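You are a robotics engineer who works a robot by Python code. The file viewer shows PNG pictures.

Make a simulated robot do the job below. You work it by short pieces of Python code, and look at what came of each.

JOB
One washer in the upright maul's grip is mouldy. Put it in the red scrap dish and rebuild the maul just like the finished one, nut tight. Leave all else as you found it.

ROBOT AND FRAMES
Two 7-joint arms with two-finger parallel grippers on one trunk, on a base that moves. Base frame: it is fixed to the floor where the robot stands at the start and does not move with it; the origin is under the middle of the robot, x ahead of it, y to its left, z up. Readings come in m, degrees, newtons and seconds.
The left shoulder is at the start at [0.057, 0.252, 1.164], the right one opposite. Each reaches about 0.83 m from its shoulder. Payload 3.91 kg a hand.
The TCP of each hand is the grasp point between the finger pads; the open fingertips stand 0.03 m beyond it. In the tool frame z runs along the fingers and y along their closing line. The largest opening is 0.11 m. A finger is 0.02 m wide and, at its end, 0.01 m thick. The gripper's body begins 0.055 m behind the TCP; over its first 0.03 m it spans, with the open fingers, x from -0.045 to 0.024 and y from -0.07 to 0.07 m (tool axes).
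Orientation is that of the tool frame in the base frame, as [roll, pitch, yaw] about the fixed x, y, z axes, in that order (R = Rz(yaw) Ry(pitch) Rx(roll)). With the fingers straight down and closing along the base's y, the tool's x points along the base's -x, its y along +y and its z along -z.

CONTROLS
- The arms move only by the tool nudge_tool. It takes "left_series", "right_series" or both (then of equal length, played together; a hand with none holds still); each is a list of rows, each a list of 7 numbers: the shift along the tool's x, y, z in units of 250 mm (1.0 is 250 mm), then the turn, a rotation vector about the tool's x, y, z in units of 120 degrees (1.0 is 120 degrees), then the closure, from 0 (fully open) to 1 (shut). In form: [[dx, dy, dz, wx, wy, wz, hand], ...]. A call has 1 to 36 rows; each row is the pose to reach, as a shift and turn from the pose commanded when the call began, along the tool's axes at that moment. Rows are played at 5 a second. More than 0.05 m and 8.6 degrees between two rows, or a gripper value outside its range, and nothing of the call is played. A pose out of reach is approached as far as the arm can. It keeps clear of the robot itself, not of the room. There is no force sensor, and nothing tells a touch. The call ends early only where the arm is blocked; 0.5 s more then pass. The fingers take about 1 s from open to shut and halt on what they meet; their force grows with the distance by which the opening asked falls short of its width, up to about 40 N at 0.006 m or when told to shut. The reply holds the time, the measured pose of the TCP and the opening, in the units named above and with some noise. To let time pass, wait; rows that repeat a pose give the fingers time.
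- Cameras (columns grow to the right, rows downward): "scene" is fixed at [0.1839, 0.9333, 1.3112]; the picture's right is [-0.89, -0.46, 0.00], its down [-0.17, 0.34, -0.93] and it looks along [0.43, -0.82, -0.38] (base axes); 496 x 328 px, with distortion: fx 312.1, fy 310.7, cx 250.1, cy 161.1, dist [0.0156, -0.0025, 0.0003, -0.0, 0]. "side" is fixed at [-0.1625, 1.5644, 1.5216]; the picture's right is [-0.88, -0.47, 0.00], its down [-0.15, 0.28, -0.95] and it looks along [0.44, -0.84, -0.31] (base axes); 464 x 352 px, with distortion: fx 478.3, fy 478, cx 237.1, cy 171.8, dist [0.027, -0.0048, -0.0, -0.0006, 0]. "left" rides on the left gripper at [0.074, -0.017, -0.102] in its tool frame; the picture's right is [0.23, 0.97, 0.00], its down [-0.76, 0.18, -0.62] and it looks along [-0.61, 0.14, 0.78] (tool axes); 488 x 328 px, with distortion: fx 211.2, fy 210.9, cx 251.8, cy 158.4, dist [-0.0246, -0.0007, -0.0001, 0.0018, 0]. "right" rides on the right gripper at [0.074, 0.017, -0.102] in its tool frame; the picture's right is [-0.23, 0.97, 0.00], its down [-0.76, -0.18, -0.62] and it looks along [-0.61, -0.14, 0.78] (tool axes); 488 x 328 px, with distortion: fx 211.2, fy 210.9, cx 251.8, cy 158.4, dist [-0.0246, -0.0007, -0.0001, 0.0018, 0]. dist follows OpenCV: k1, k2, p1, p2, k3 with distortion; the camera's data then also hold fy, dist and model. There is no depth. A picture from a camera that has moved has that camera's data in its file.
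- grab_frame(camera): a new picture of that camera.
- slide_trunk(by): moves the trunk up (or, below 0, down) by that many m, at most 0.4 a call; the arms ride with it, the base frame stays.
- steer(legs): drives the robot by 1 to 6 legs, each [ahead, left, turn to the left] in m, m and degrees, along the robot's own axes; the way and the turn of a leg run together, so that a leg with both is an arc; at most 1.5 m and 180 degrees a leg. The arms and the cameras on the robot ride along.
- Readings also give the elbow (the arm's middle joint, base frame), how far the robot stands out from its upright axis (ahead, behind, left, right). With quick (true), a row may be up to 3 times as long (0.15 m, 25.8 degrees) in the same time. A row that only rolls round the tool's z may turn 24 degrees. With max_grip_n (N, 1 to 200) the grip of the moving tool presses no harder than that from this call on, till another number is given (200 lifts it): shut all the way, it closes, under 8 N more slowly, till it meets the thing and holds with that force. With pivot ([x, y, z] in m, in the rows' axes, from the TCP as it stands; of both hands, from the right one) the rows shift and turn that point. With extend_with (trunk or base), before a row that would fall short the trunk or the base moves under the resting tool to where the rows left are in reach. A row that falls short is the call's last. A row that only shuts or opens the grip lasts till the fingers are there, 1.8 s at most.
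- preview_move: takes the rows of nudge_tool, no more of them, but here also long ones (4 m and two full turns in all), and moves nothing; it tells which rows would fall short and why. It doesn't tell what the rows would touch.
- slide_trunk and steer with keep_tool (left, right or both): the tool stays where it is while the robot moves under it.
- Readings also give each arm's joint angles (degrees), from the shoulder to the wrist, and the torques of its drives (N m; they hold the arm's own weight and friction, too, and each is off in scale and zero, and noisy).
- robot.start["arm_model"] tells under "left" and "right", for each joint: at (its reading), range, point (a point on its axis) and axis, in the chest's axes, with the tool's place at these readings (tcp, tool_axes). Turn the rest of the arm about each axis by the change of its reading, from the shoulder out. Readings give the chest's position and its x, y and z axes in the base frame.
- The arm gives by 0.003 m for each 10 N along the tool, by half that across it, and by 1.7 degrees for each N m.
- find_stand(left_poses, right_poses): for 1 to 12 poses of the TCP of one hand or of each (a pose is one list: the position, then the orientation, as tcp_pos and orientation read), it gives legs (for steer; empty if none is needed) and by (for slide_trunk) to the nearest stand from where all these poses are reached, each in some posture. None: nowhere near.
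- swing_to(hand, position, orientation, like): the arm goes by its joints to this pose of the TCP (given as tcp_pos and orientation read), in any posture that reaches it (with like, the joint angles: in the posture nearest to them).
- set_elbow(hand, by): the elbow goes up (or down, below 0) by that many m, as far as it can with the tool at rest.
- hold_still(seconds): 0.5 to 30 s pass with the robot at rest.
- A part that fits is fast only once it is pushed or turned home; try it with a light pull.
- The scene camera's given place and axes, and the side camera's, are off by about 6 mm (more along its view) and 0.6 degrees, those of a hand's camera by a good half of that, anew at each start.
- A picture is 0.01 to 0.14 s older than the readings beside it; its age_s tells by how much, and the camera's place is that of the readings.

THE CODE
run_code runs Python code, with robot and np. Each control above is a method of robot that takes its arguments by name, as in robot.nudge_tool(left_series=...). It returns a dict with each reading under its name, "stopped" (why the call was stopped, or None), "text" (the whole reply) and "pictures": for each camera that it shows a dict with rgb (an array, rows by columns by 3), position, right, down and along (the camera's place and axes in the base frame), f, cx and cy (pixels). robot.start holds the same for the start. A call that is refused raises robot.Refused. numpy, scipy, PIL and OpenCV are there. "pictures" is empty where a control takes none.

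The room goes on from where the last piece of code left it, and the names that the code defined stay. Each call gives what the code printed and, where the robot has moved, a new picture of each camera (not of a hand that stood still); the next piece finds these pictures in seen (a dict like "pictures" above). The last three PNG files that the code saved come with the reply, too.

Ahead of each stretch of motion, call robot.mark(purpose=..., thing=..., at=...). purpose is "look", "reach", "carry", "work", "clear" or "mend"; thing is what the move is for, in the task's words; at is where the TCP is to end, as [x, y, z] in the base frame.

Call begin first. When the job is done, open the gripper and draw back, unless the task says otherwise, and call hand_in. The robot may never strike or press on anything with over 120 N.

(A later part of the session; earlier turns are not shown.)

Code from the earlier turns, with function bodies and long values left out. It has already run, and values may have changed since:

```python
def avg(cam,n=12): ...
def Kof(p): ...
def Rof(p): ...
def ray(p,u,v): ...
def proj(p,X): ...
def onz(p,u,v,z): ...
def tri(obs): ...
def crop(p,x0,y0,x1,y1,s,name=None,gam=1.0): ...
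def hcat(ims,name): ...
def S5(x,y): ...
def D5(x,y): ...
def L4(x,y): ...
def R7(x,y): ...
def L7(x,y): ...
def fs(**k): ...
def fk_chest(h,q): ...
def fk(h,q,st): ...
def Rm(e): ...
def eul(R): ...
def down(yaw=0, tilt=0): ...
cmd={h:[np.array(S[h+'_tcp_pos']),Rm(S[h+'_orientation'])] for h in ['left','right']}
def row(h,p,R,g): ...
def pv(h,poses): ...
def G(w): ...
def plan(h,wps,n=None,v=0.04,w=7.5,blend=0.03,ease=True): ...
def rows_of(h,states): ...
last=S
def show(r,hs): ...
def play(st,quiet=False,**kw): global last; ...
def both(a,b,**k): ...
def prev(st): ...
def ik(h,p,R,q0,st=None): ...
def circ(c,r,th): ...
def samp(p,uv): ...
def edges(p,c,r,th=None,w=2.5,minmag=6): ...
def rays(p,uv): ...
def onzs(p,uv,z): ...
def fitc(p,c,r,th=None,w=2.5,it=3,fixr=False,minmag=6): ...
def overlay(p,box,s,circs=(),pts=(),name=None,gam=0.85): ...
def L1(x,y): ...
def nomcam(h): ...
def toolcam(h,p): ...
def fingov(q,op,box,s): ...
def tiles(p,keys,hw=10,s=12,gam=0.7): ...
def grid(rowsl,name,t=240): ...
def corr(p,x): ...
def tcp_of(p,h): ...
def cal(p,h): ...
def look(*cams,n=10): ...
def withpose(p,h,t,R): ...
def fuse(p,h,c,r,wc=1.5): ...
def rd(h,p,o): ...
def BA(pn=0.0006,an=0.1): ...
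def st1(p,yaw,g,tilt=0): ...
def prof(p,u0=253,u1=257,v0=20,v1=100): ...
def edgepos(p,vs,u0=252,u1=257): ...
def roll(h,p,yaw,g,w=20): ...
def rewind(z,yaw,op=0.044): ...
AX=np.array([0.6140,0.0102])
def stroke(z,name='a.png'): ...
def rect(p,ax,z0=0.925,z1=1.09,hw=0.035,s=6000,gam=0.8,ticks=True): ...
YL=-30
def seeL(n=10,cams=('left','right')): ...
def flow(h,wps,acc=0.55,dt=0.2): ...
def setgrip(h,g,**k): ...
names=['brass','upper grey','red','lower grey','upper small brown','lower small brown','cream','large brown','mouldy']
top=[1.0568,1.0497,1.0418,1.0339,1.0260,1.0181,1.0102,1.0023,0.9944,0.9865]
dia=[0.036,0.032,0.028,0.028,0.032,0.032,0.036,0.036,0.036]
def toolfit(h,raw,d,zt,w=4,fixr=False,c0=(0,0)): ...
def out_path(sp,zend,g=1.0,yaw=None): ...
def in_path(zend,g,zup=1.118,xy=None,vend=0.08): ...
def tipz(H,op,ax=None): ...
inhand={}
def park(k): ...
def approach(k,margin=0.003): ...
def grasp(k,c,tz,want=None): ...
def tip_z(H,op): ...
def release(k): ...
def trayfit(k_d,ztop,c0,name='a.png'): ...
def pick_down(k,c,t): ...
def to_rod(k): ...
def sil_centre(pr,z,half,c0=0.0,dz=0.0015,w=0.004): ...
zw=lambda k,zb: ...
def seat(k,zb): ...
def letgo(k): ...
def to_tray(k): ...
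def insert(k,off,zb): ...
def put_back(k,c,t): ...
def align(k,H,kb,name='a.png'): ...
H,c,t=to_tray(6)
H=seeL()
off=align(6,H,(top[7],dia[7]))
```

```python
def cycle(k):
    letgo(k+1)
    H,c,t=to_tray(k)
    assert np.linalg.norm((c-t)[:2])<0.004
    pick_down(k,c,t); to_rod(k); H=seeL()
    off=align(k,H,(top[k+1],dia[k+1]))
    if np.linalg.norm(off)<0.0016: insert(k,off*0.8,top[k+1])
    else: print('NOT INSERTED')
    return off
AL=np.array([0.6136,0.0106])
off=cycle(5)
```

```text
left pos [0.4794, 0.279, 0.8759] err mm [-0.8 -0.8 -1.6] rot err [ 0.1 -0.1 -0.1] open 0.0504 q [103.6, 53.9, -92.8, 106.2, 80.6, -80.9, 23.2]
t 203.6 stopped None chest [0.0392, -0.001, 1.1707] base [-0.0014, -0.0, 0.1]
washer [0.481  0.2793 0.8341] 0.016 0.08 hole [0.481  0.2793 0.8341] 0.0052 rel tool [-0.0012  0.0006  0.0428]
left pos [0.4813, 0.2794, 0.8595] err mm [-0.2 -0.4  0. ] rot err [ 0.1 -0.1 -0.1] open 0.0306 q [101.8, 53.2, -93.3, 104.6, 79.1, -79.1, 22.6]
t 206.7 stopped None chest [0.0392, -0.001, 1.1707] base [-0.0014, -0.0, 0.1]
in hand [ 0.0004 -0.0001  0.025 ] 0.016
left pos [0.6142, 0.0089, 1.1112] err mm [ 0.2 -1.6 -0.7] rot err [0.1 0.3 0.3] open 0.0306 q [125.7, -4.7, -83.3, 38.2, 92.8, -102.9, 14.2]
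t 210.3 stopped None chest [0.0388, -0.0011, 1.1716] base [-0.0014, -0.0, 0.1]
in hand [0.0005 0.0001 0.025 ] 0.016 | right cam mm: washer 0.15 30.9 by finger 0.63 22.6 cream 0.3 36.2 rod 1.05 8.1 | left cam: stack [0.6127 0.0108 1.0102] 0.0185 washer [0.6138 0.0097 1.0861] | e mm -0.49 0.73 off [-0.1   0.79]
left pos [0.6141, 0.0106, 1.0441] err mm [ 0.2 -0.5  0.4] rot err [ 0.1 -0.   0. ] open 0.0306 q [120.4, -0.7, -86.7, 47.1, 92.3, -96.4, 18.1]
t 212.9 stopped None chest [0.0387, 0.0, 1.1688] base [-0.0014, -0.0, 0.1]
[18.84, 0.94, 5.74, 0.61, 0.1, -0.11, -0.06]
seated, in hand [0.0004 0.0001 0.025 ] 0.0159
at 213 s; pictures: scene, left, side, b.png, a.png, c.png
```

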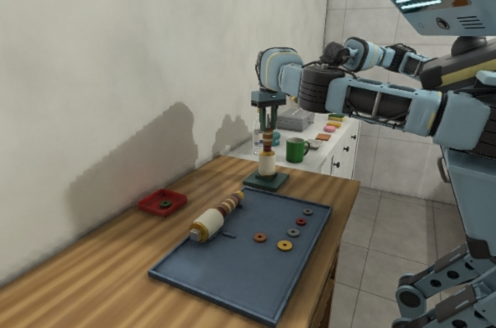

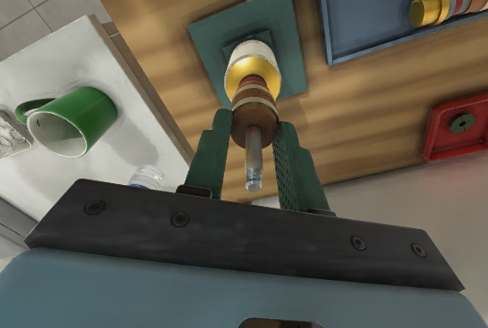

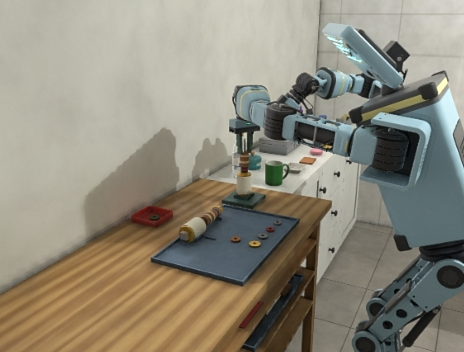

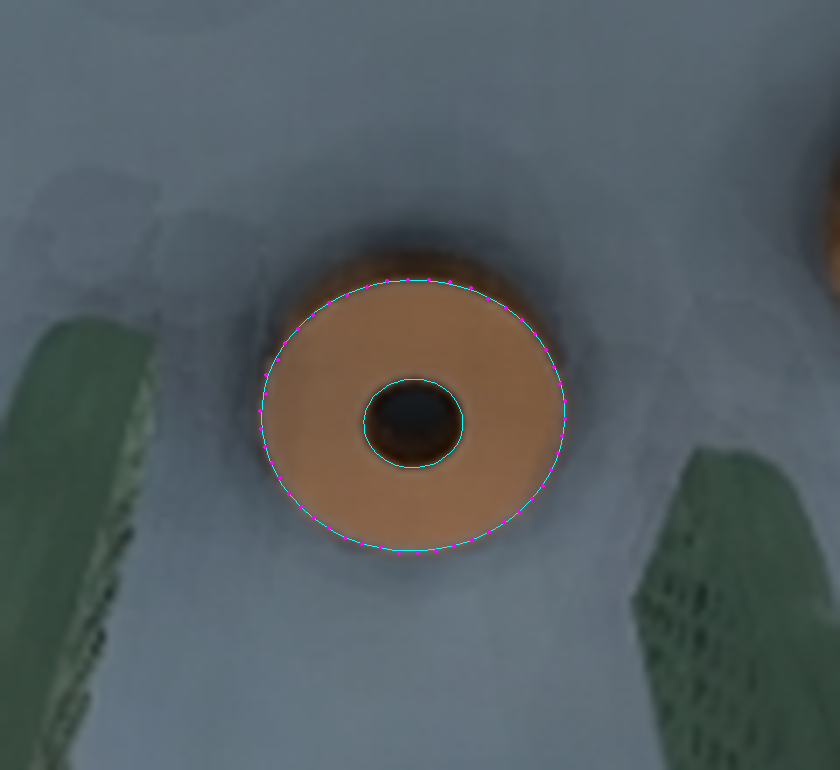

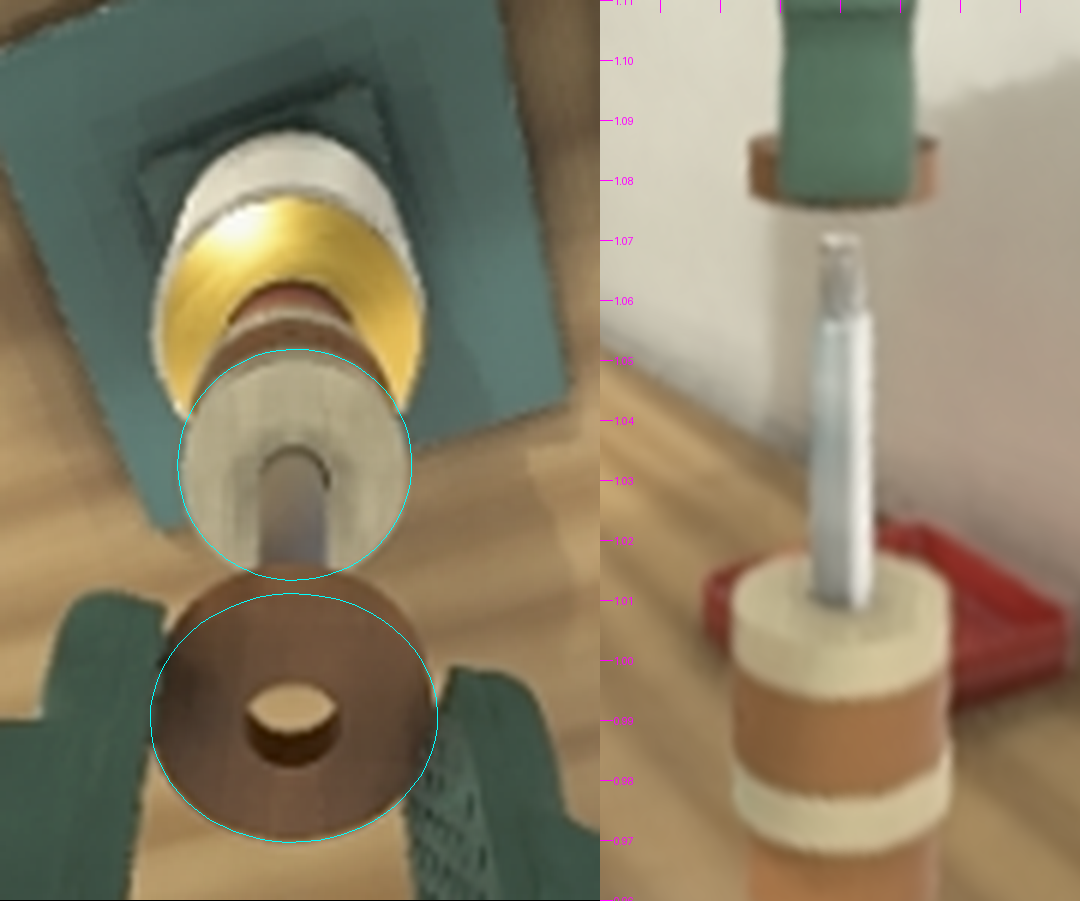

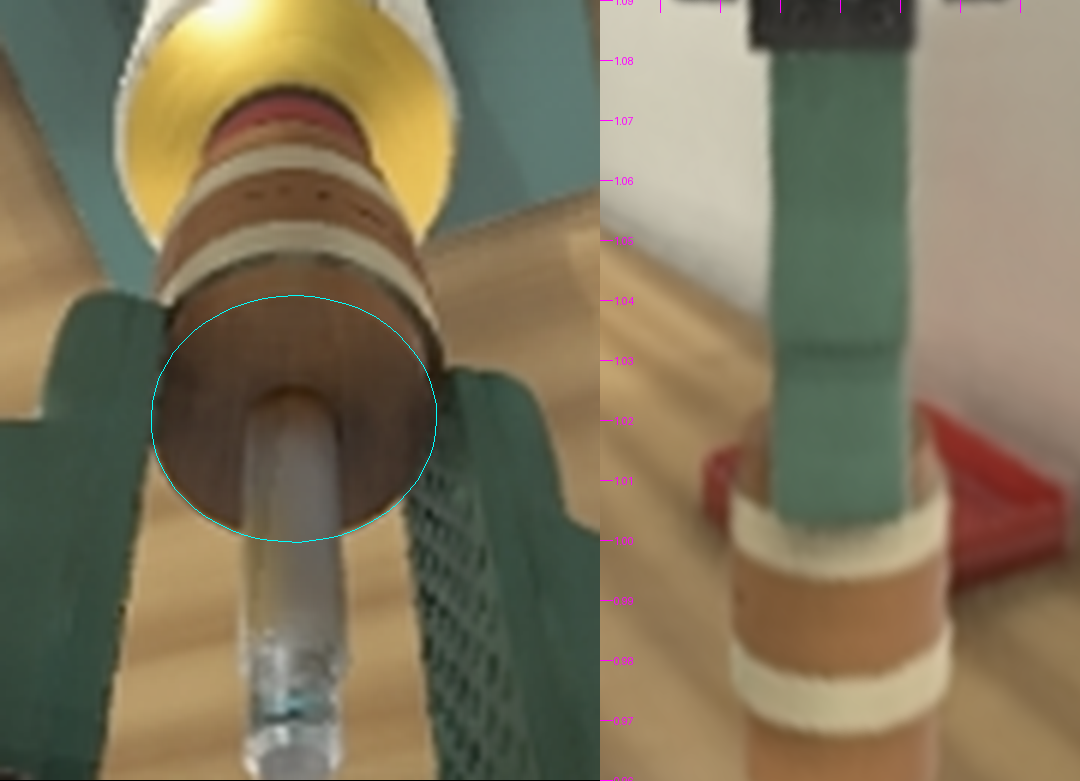

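```python
off=cycle(4)
```

```text
left pos [0.4784, 0.34, 0.8776] err mm [-0.5 -0.7  0.1] rot err [ 0.1 -0.2  0. ] open 0.0492 q [102.9, 61.1, -92.0, 104.2, 81.6, -79.8, 13.9]
t 217.1 stopped None chest [0.0391, -0.0005, 1.1719] base [-0.0014, -0.0, 0.1]
washer [0.4771 0.3395 0.8341] 0.016 0.07 hole [0.4772 0.3395 0.8341] 0.0052 rel tool [ 0.0009 -0.0017  0.0436]
left pos [0.4762, 0.339, 0.8609] err mm [-1.2 -0.7  1.4] rot err [ 0.1 -0.1 -0.2] open 0.0303 q [100.9, 60.5, -92.4, 103.6, 80.1, -78.0, 14.2]
t 220.2 stopped None chest [0.0391, -0.0005, 1.1719] base [-0.0014, -0.0, 0.1]
in hand [ 0.0009 -0.0001  0.0254] 0.0159
left pos [0.615, 0.0098, 1.1117] err mm [ 0.6 -0.4 -0.6] rot err [ 0.3 -0.2  0. ] open 0.0303 q [125.2, -4.5, -82.9, 38.8, 92.0, -102.7, 14.1]
t 223.9 stopped None chest [0.0396, 0.0, 1.1741] base [-0.0014, 0.0001, 0.1]
in hand [ 0.0009 -0.0002  0.0254] 0.0158 | right cam mm: washer 0.1 30.8 by finger 0.18 22.4 cream 0.3 36.4 rod 1.1 8.2 | left cam: stack [0.6139 0.0103 1.0181] 0.0162 washer [0.6139 0.0103 1.0866] | e mm -0.24 -0.02 off [-0.24  0.05]
left pos [0.6151, 0.0106, 1.0521] err mm [0.7 0.4 0.1] rot err [ 0.2  0.1 -0. ] open 0.0303 q [120.6, -1.6, -86.1, 45.2, 92.0, -97.4, 17.1]
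t 226.2 stopped None chest [0.039, -0.0005, 1.1714] base [-0.0014, -0.0, 0.1]
[18.8, 1.13, 4.4, 0.7, -0.04, -0.08, -0.03]
seated, in hand [0.0008 0.     0.0254] 0.016
at 226 s; pictures: scene, left, side, b.png, a.png, c.png
```

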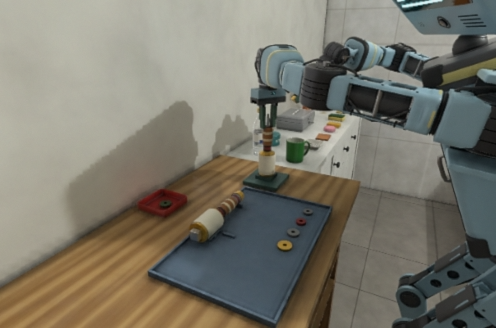

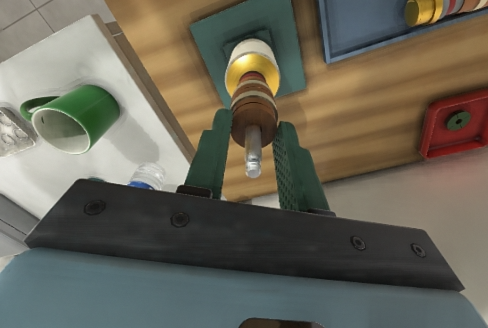

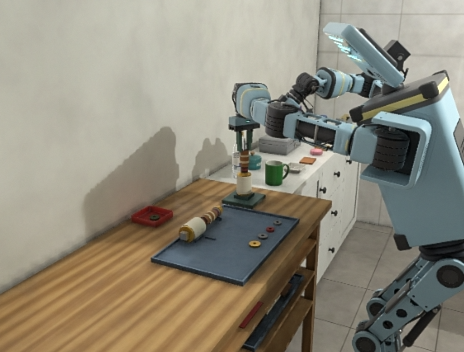

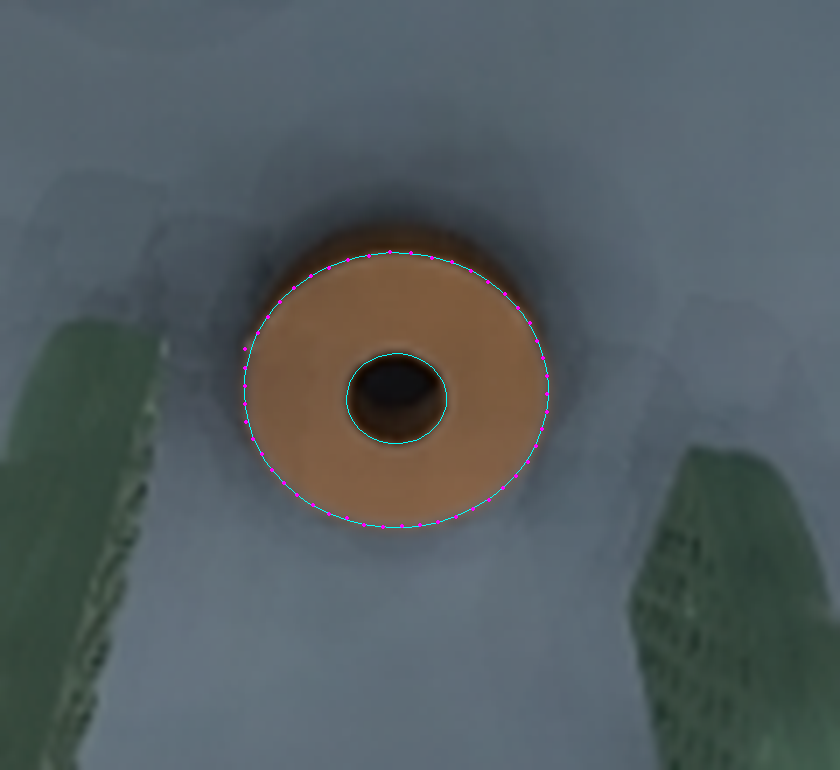

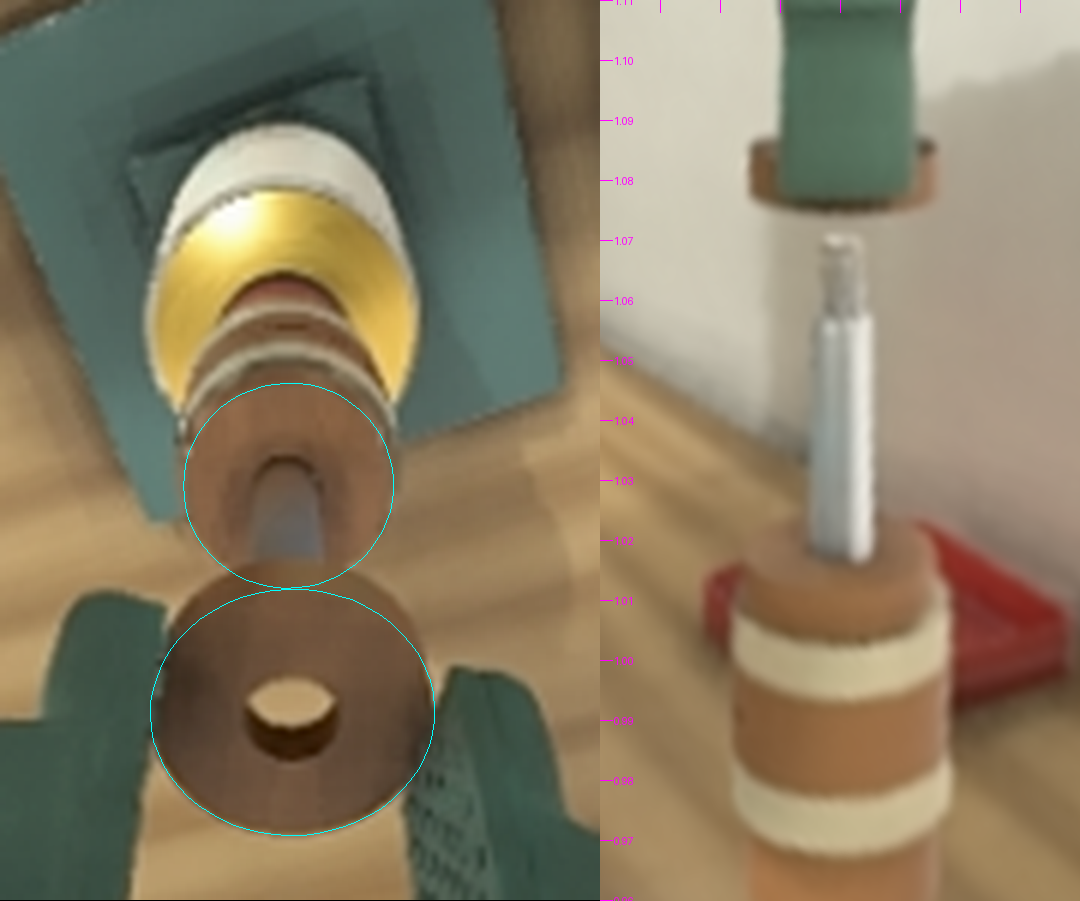

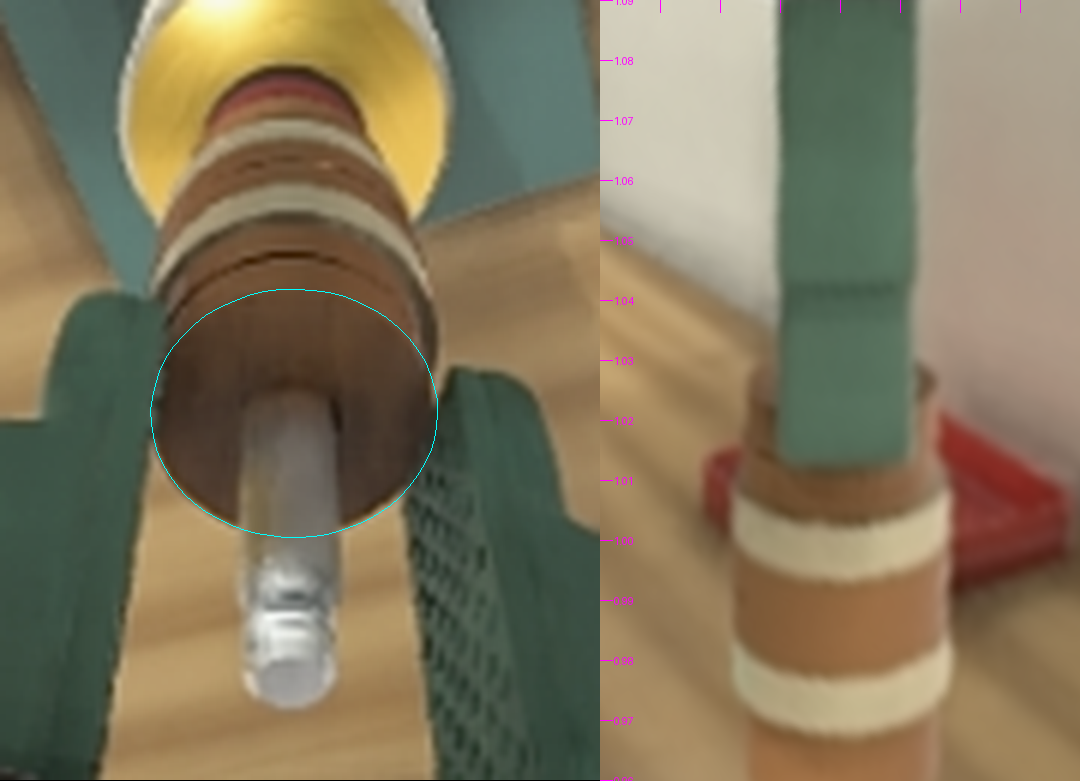

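```python
off=cycle(3)
```

```text
left pos [0.409, 0.1577, 0.8764] err mm [-1.  -2.2 -1.1] rot err [ 0.2  0.1 -0. ] open 0.0464 q [102.9, 41.5, -94.8, 118.6, 76.8, -83.6, 48.3]
t 230.2 stopped None chest [0.0393, -0.0003, 1.1715] base [-0.0014, -0.0, 0.1]
washer [0.4082 0.161  0.8341] 0.0139 0.06 hole [0.4083 0.161  0.8341] 0.0053 rel tool [0.0021 0.0013 0.0425]
left pos [0.4105, 0.1611, 0.8602] err mm [ 1.7 -1.1  0.7] rot err [ 0.2  0.1 -0. ] open 0.0265 q [101.0, 41.7, -95.7, 117.9, 74.6, -82.3, 47.8]
t 233.1 stopped None chest [0.0394, -0.0004, 1.1715] base [-0.0014, -0.0, 0.1]
in hand [-0.0004 -0.      0.0255] 0.014
left pos [0.6148, 0.0108, 1.1118] err mm [ 1.5 -0.  -0.6] rot err [-0.  -0.2  0.4] open 0.0265 q [125.7, -3.9, -82.9, 39.7, 92.5, -102.6, 14.9]
t 236.5 stopped None chest [0.0385, 0.0002, 1.1707] base [-0.0014, -0.0, 0.1]
in hand [-0.0005  0.      0.0255] 0.0139 | right cam mm: washer -0.9 24.0 by finger 0.99 22.3 cream 0.2 36.2 rod 1.05 8.1 | left cam: stack [0.6144 0.0109 1.026 ] 0.0161 washer [0.6146 0.0104 1.0866] | e mm -0.14 0.36 off [0.05 0.36]
left pos [0.6128, 0.0103, 1.0597] err mm [-0.5 -0.5 -0.3] rot err [ 0.3 -0.1  0.2] open 0.0265 q [122.2, -1.4, -86.8, 45.8, 93.3, -97.6, 17.9]
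t 238.8 stopped None chest [0.0385, 0.0008, 1.1694] base [-0.0014, -0.0, 0.1]
[19.13, 1.99, 4.85, 0.52, -0.03, 0.02, 0.05]
seated, in hand [-0.0005 -0.      0.0255] 0.0138
at 239 s; pictures: scene, left, side, b.png, a.png, c.png
```

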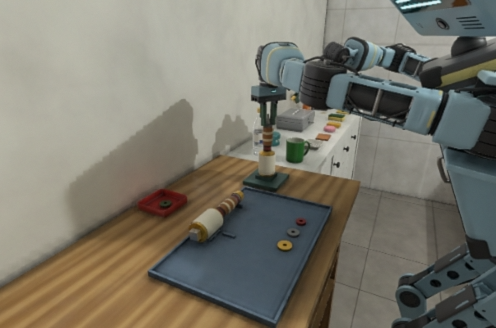

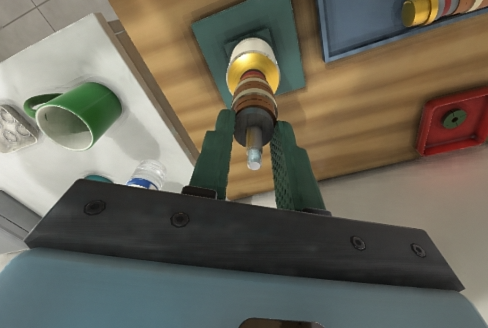

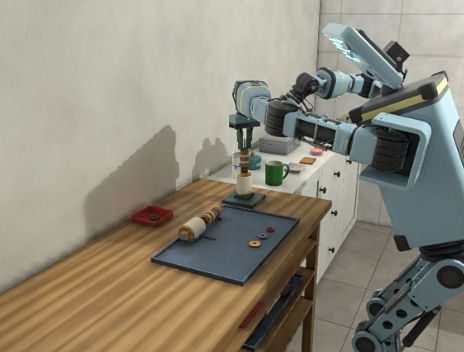

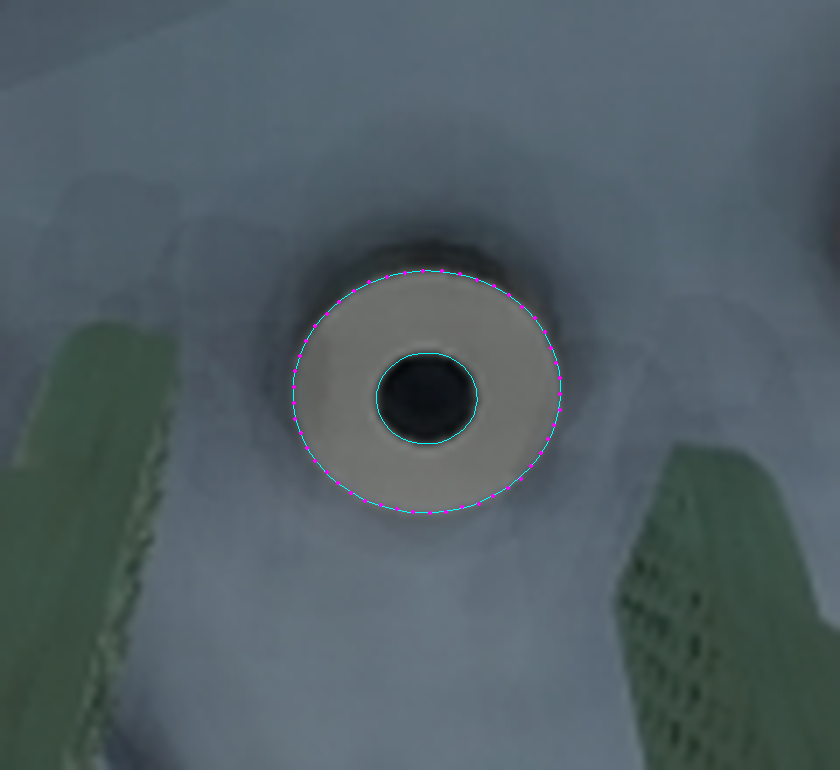

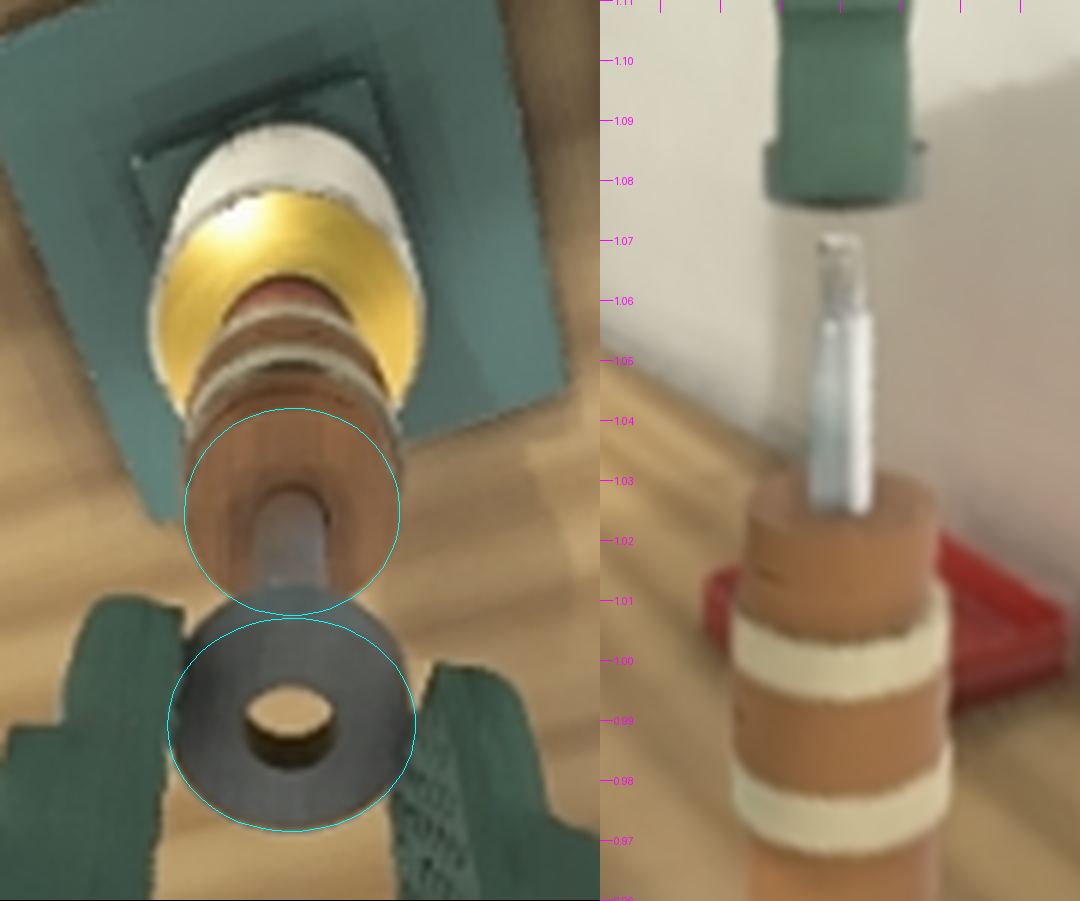

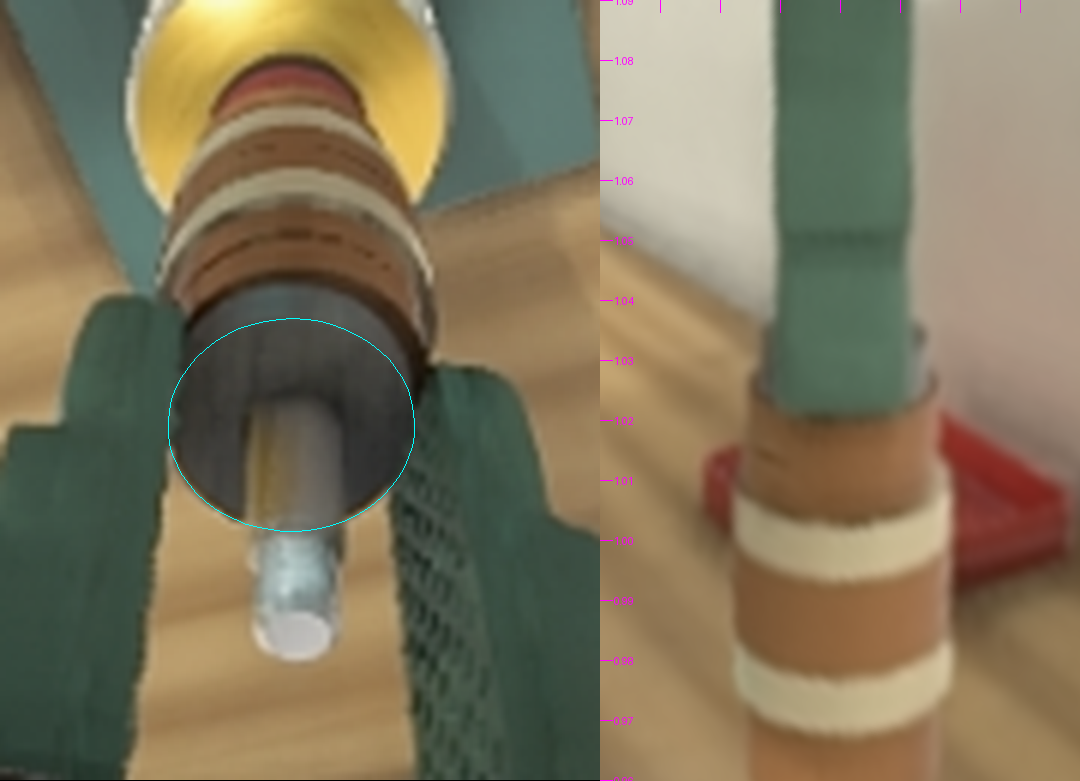

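```python
def align(k,H,kb,name='a.png'):
    t,R=tcp_of(H['lraw'],'left'); T,(c,rr,uv,e)=toolfit('left',H['lraw'],dia[k],inhand[k][0][2],w=3,c0=inhand[k][0][:2])
    wc=t+R@c
    aw,ww=sil_centre(H['r'],wc[2]-0.004,dia[k]/2,w=0.003); ac,wcm=sil_centre(H['r'],0.980,0.018,dz=0.001,w=0.002)
    af,wf=sil_centre(H['r'],wc[2]+0.008,0.011,dz=0.004,w=0.004)
    aw2=af*0.91-c[0]
    if abs(ww-dia[k])>0.0016: aw=aw2-0.0002
    o=H['r']['position']; d=AX-o[:2]; d/=np.linalg.norm(d); n1=np.array([d[1],-d[0]])
    cs,rs,uvs,es=fitc(H['l'],[*AX,kb[0]],kb[1]/2,w=3)
    d2=wc[:2]-H['l']['position'][:2]; d2/=np.linalg.norm(d2); n2=np.array([-d2[1],d2[0]])
    e1=np.clip(ac,0,0.0006)-(aw+aw2)/2-0.0002; e2=n2@(cs[:2]-wc[:2]); off=np.linalg.solve(np.array([n1,n2]),[e1,e2])
    print('in hand',c.round(4),round(rr,4),'| right cam mm: washer',round(aw*1e3,2),round(ww*1e3,1),'by finger',round(aw2*1e3,2),round(wf*1e3,1),'cream',round(ac*1e3,2),round(wcm*1e3,1),'| left cam: stack',cs.round(4),round(rs,4),'washer',wc.round(4),'| e mm',round(e1*1e3,2),round(e2*1e3,2),'off',(off*1e3).round(2))
    hcat([overlay(H['l'],(205,10,305,160),6,[(cs,rs),(wc,rr)]),rect(H['r'],AX,z0=0.96,z1=1.11,hw=0.04,s=6000)[0]],name)
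    return off
off=cycle(2)
```

```text
left pos [0.409, 0.2209, 0.8782] err mm [-0.2  0.7  0.7] rot err [ 0.1 -0.   0.2] open 0.0461 q [103.4, 52.2, -94.8, 121.7, 77.1, -82.3, 40.9]
t 243.0 stopped None chest [0.0386, 0.0008, 1.1699] base [-0.0014, -0.0, 0.1]
washer [0.4101 0.2198 0.8341] 0.014 0.07 hole [0.4102 0.2198 0.8341] 0.0052 rel tool [-0.0014  0.0001  0.0434]
left pos [0.41, 0.2202, 0.8593] err mm [-0.5  0.5 -0.2] rot err [ 0.1 -0.   0.2] open 0.0268 q [101.4, 51.4, -95.6, 120.1, 75.0, -80.8, 40.5]
t 246.2 stopped None chest [0.0386, 0.0008, 1.1699] base [-0.0014, -0.0, 0.1]
in hand [ 0.0012 -0.0001  0.0251] 0.014
left pos [0.6167, 0.0096, 1.1117] err mm [ 2.  -0.5 -0.3] rot err [-0.  -0.1  0.1] open 0.0267 q [125.5, -4.5, -83.5, 38.4, 92.8, -102.4, 14.0]
t 249.8 stopped None chest [0.0396, 0.0, 1.1715] base [-0.0014, -0.0, 0.1]
in hand [ 0.0012 -0.0001  0.0251] 0.0139 | right cam mm: washer 0.35 27.3 by finger 0.29 22.3 cream 0.25 36.3 | left cam: stack [0.6122 0.0102 1.0339] 0.0143 washer [0.6143 0.0107 1.0865] | e mm -0.27 -1.01 off [-0.8  -0.82]
left pos [0.6156, 0.0091, 1.0676] err mm [ 1.5 -0.3  0.1] rot err [-0.  -0.2  0.1] open 0.0267 q [122.0, -2.0, -86.1, 44.3, 92.8, -98.1, 16.9]
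t 252.0 stopped None chest [0.0395, -0.0001, 1.1711] base [-0.0014, -0.0, 0.1]
[19.66, 1.9, 4.37, 0.73, 0.12, 0.02, 0.02]
seated, in hand [ 0.0013 -0.0001  0.0251] 0.0139
at 252 s; pictures: scene, left, side, b.png, a.png, c.png
```

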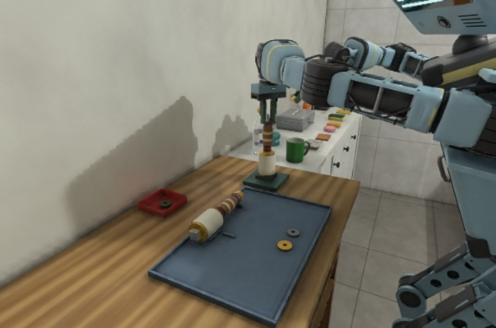

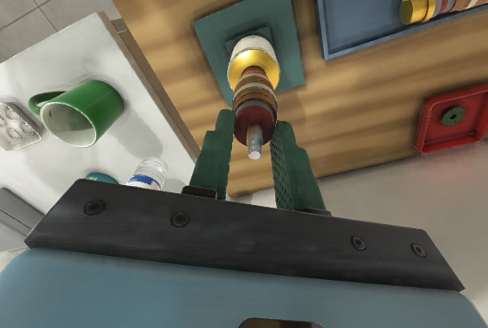

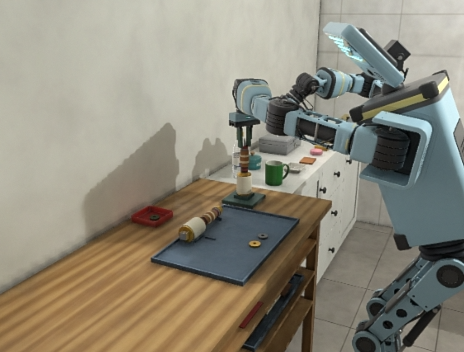

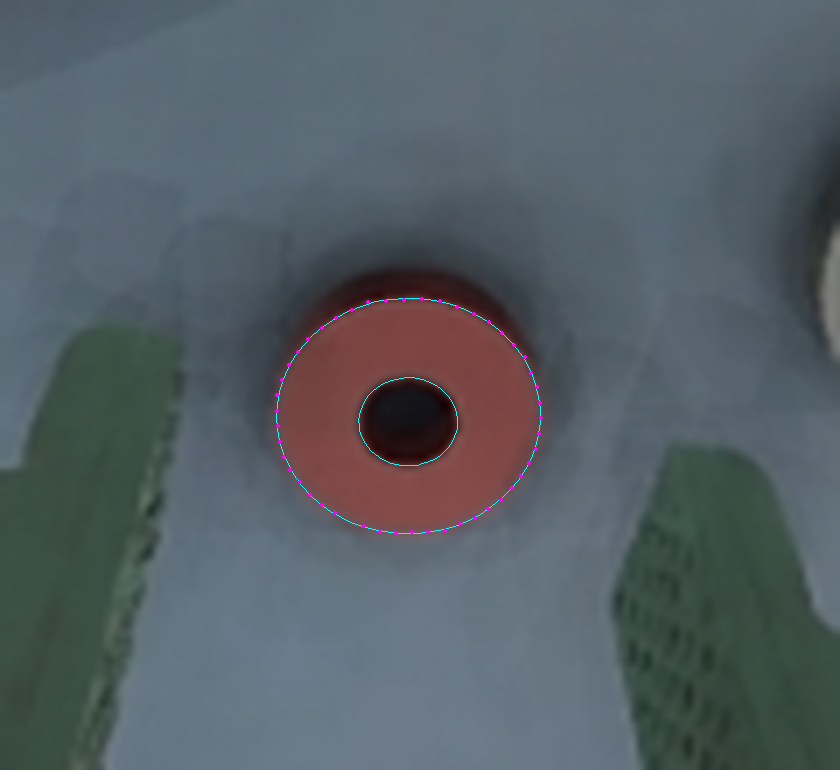

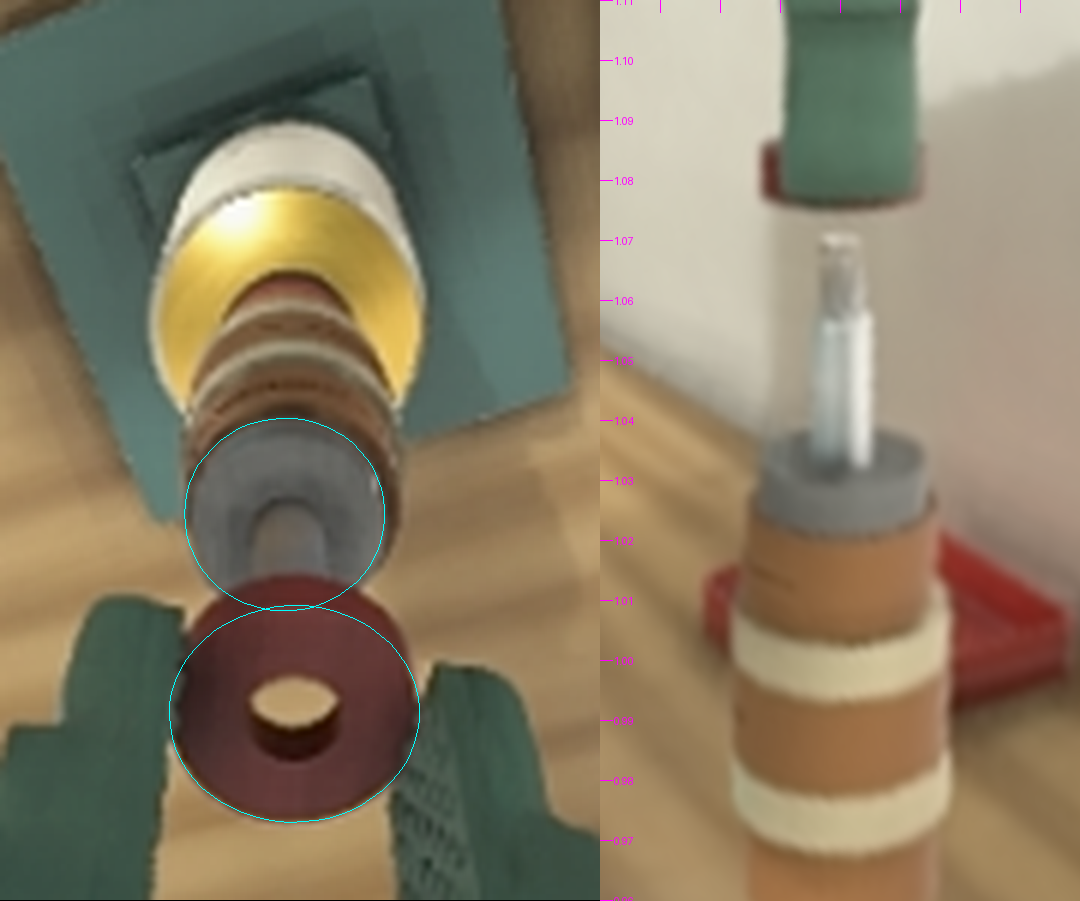

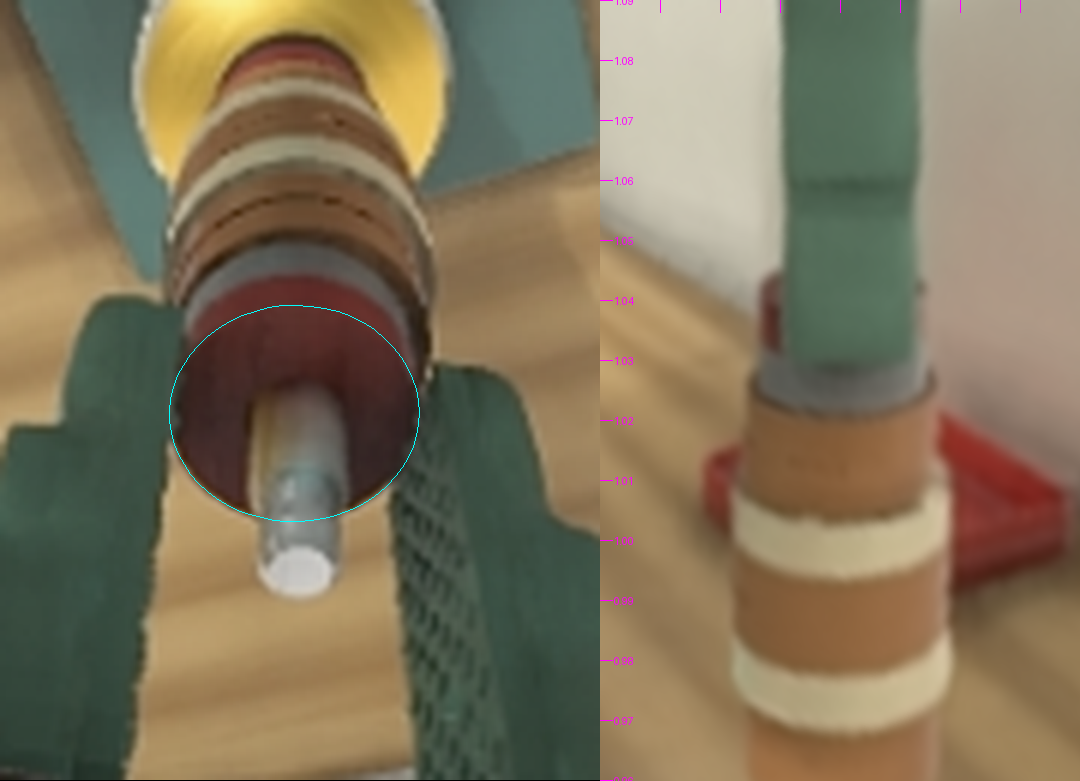

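```python
def cream_c(pl):
    return fitc(pl,[*AX,1.0023],0.018,th=np.radians(np.linspace(163-55,163+55,30)),w=1.5,fixr=True)
print(cream_c(seeL(cams=('left',))['l'])[0])
def align(k,H,kb,name='a.png'):
    t,R=tcp_of(H['lraw'],'left'); T,(c,rr,uv,e)=toolfit('left',H['lraw'],dia[k],inhand[k][0][2],w=3,c0=inhand[k][0][:2])
    wc=t+R@c
    aw,ww=sil_centre(H['r'],wc[2]-0.004,dia[k]/2,w=0.003); ac,wcm=sil_centre(H['r'],0.980,0.018,dz=0.001,w=0.002)
    af,wf=sil_centre(H['r'],wc[2]+0.008,0.011,dz=0.004,w=0.004)
    aw2=af*0.91-c[0]
    if abs(ww-dia[k])>0.0016: aw=aw2-0.0002
    o=H['r']['position']; d=AX-o[:2]; d/=np.linalg.norm(d); n1=np.array([d[1],-d[0]])
    cs,rs,uvs,es=cream_c(H['l'])
    d2=wc[:2]-H['l']['position'][:2]; d2/=np.linalg.norm(d2); n2=np.array([-d2[1],d2[0]])
    e1=np.clip(ac,0,0.0006)-(aw+aw2)/2-0.0002; e2=(n2@(cs[:2]-wc[:2])+n2@(np.array([0.6139,0.0105])-wc[:2]))/2; off=np.linalg.solve(np.array([n1,n2]),[e1,e2])
    print('in hand',c.round(4),round(rr,4),'| right cam mm: washer',round(aw*1e3,2),round(ww*1e3,1),'by finger',round(aw2*1e3,2),round(wf*1e3,1),'cream',round(ac*1e3,2),round(wcm*1e3,1),'| left cam: stack',cs.round(4),round(rs,4),'washer',wc.round(4),'| e mm',round(e1*1e3,2),round(e2*1e3,2),'off',(off*1e3).round(2))
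    hcat([overlay(H['l'],(205,10,305,160),6,[(cs,rs),(wc,rr)],uvs),rect(H['r'],AX,z0=0.96,z1=1.11,hw=0.04,s=6000)[0]],name)
    return off
off=cycle(1)
```

```text
[0.61392778 0.0106094  1.0023    ]
left pos [0.4105, 0.2791, 0.8778] err mm [ 0.4 -0.8  0.3] rot err [0.1 0.2 0.1] open 0.0495 q [101.6, 61.4, -92.9, 121.3, 77.6, -81.5, 31.1]
t 256.1 stopped None chest [0.0394, 0.0001, 1.171] base [-0.0014, -0.0, 0.1]
washer [0.4103 0.2792 0.8341] 0.016 0.07 hole [0.4103 0.2792 0.8341] 0.0052 rel tool [-0.0005  0.0002  0.0437]
left pos [0.4102, 0.2806, 0.8583] err mm [-0.3  0.7 -1.2] rot err [0.  0.2 0.1] open 0.0306 q [99.5, 60.8, -93.6, 119.9, 75.5, -79.6, 30.7]
t 258.8 stopped None chest [0.0394, 0.0001, 1.171] base [-0.0014, -0.0, 0.1]
in hand [ 0.0001 -0.0001  0.0246] 0.016
left pos [0.6139, 0.0114, 1.112] err mm [0.1 0.8 0.5] rot err [0.3 0.2 0.1] open 0.0306 q [125.1, -3.9, -83.2, 39.7, 92.5, -102.7, 14.6]
t 262.4 stopped None chest [0.0383, -0.0005, 1.1761] base [-0.0014, -0.0, 0.1]
in hand [ 0.0001 -0.      0.0246] 0.0159 | right cam mm: washer -1.15 30.4 by finger -0.95 22.3 cream 0.3 36.2 | left cam: stack [0.6145 0.0104 1.0023] 0.018 washer [0.6136 0.0112 1.0869] | e mm 1.15 -0.53 off [ 0.87 -0.8 ]
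left pos [0.6153, 0.0088, 1.0752] err mm [ 0.8 -1.2  0.3] rot err [-0.  -0.2  0.1] open 0.0306 q [121.3, -2.5, -83.4, 43.2, 90.6, -99.6, 16.2]
t 264.4 stopped None chest [0.038, -0.0006, 1.1761] base [-0.0014, -0.0, 0.1]
[19.74, 1.36, 5.18, 0.37, -0.01, 0.2, -0.02]
seated, in hand [ 0.0001 -0.0001  0.0246] 0.0159
at 265 s; pictures: scene, left, side, b.png, a.png, c.png
```

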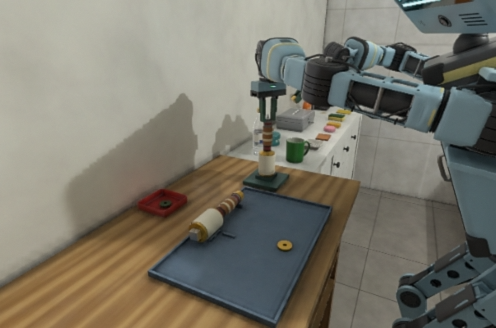

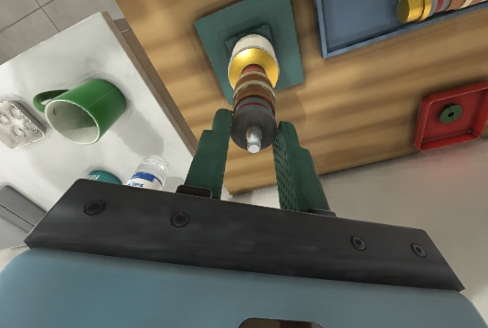

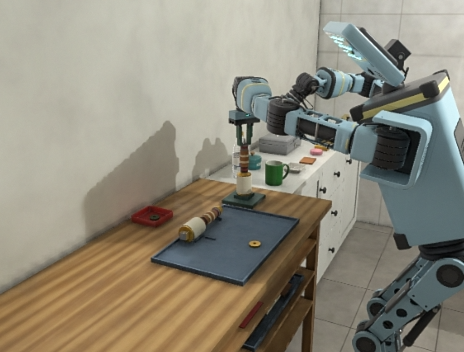

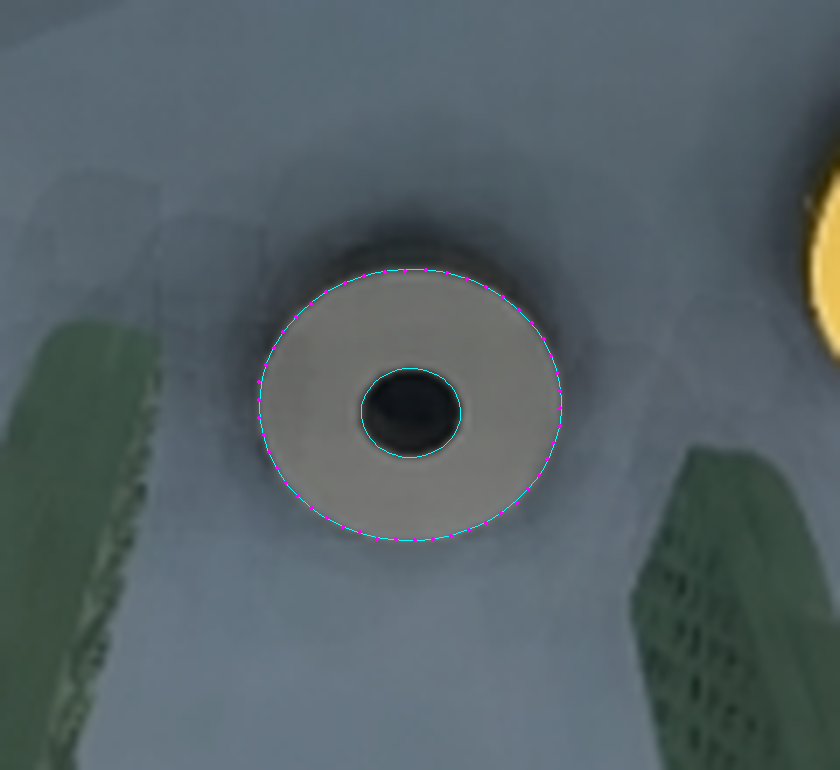

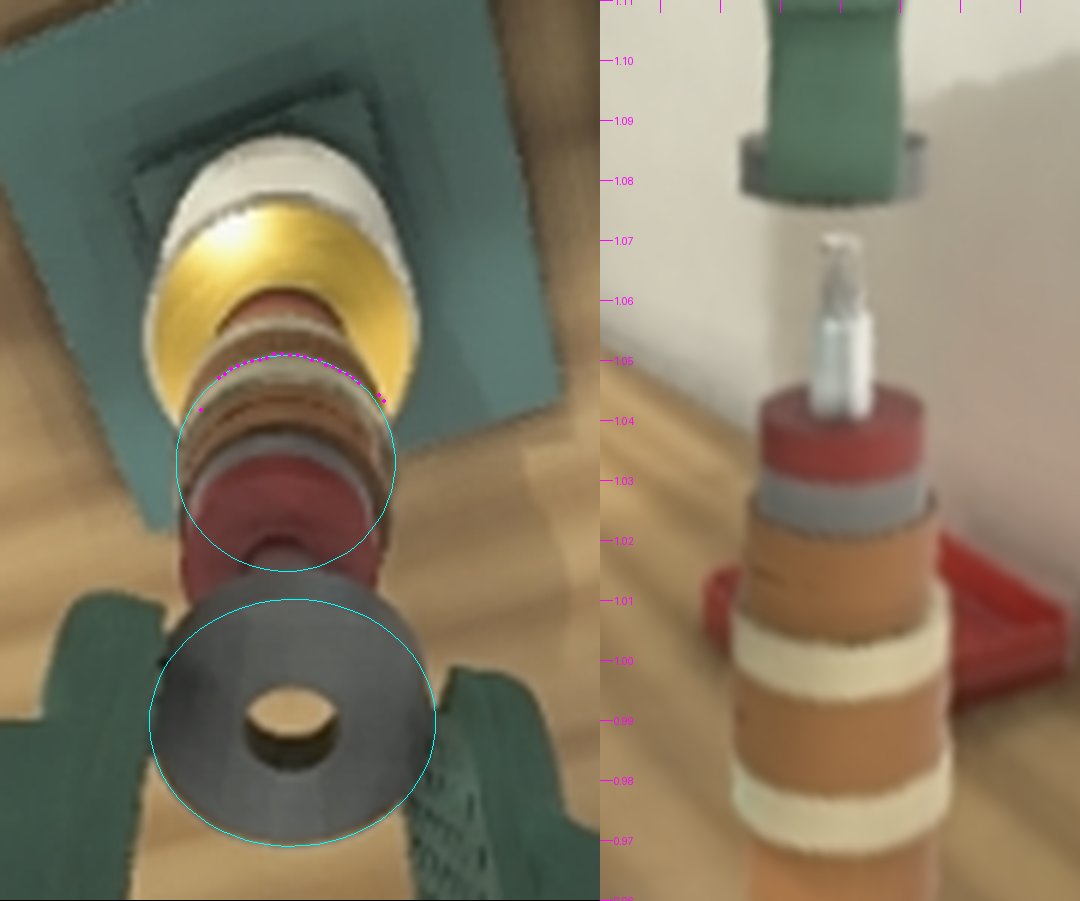

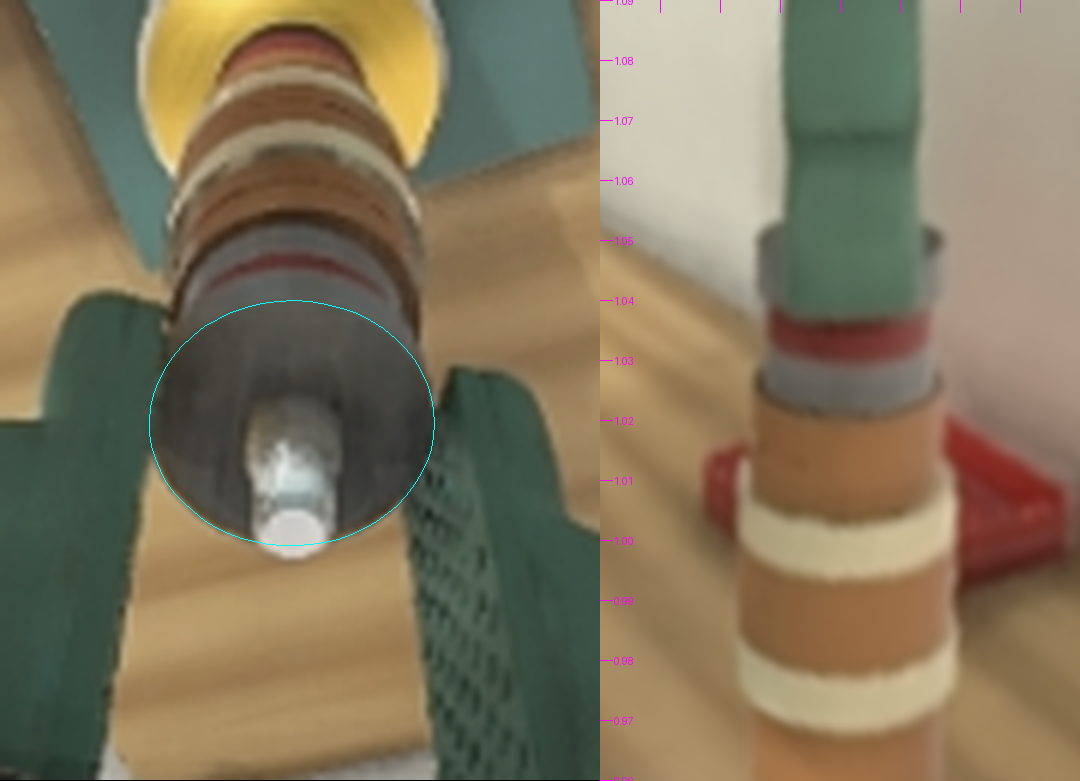

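```python
off=cycle(0)
```

```text
left pos [0.4077, 0.3392, 0.8772] err mm [-0.5 -1.4 -0.3] rot err [ 0.1 -0.1 -0.2] open 0.0536 q [101.2, 69.9, -92.7, 119.7, 78.5, -79.4, 20.9]
t 268.7 stopped None chest [0.0383, 0.0, 1.1716] base [-0.0014, -0.0, 0.1]
washer [0.4094 0.3403 0.8333] 0.018 0.07 hole [0.4094 0.3403 0.8333] 0.0052 rel tool [-0.0011  0.0012  0.0441]
left pos [0.4099, 0.3403, 0.8605] err mm [ 0.2 -0.7  1. ] rot err [-0.   0.1 -0.1] open 0.035 q [99.2, 69.2, -93.3, 118.2, 76.9, -77.5, 20.6]
t 271.8 stopped None chest [0.0382, 0.0, 1.1716] base [-0.0014, -0.0, 0.1]
in hand [ 0.0004 -0.0001  0.0262] 0.0178
left pos [0.6145, 0.0096, 1.1112] err mm [ 0.5 -0.9 -1.1] rot err [-0.   0.1 -0.1] open 0.035 q [125.1, -4.6, -83.6, 38.3, 93.0, -102.3, 13.8]
t 275.6 stopped None chest [0.0389, 0.0004, 1.1737] base [-0.0014, -0.0, 0.1]
in hand [ 0.0004 -0.0001  0.0262] 0.0178 | right cam mm: washer 1.65 36.5 by finger 1.05 22.7 cream 0.45 36.3 | left cam: stack [0.6142 0.0116 1.0023] 0.018 washer [0.6138 0.0098 1.0853] | e mm -1.1 1.24 off [-0.43  1.42]
left pos [0.6137, 0.012, 1.0836] err mm [ 0.   0.4 -0. ] rot err [-0.2  0.1 -0.1] open 0.035 q [122.4, -2.6, -83.7, 42.6, 91.7, -100.2, 15.7]
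t 277.6 stopped None chest [0.0388, 0.0005, 1.1737] base [-0.0014, -0.0, 0.1]
[20.37, 1.63, 4.59, 0.75, -0.18, 0.0, -0.14]
seated, in hand [ 0.0004 -0.      0.0262] 0.0178
at 278 s; pictures: scene, left, side, b.png, a.png, c.png
```

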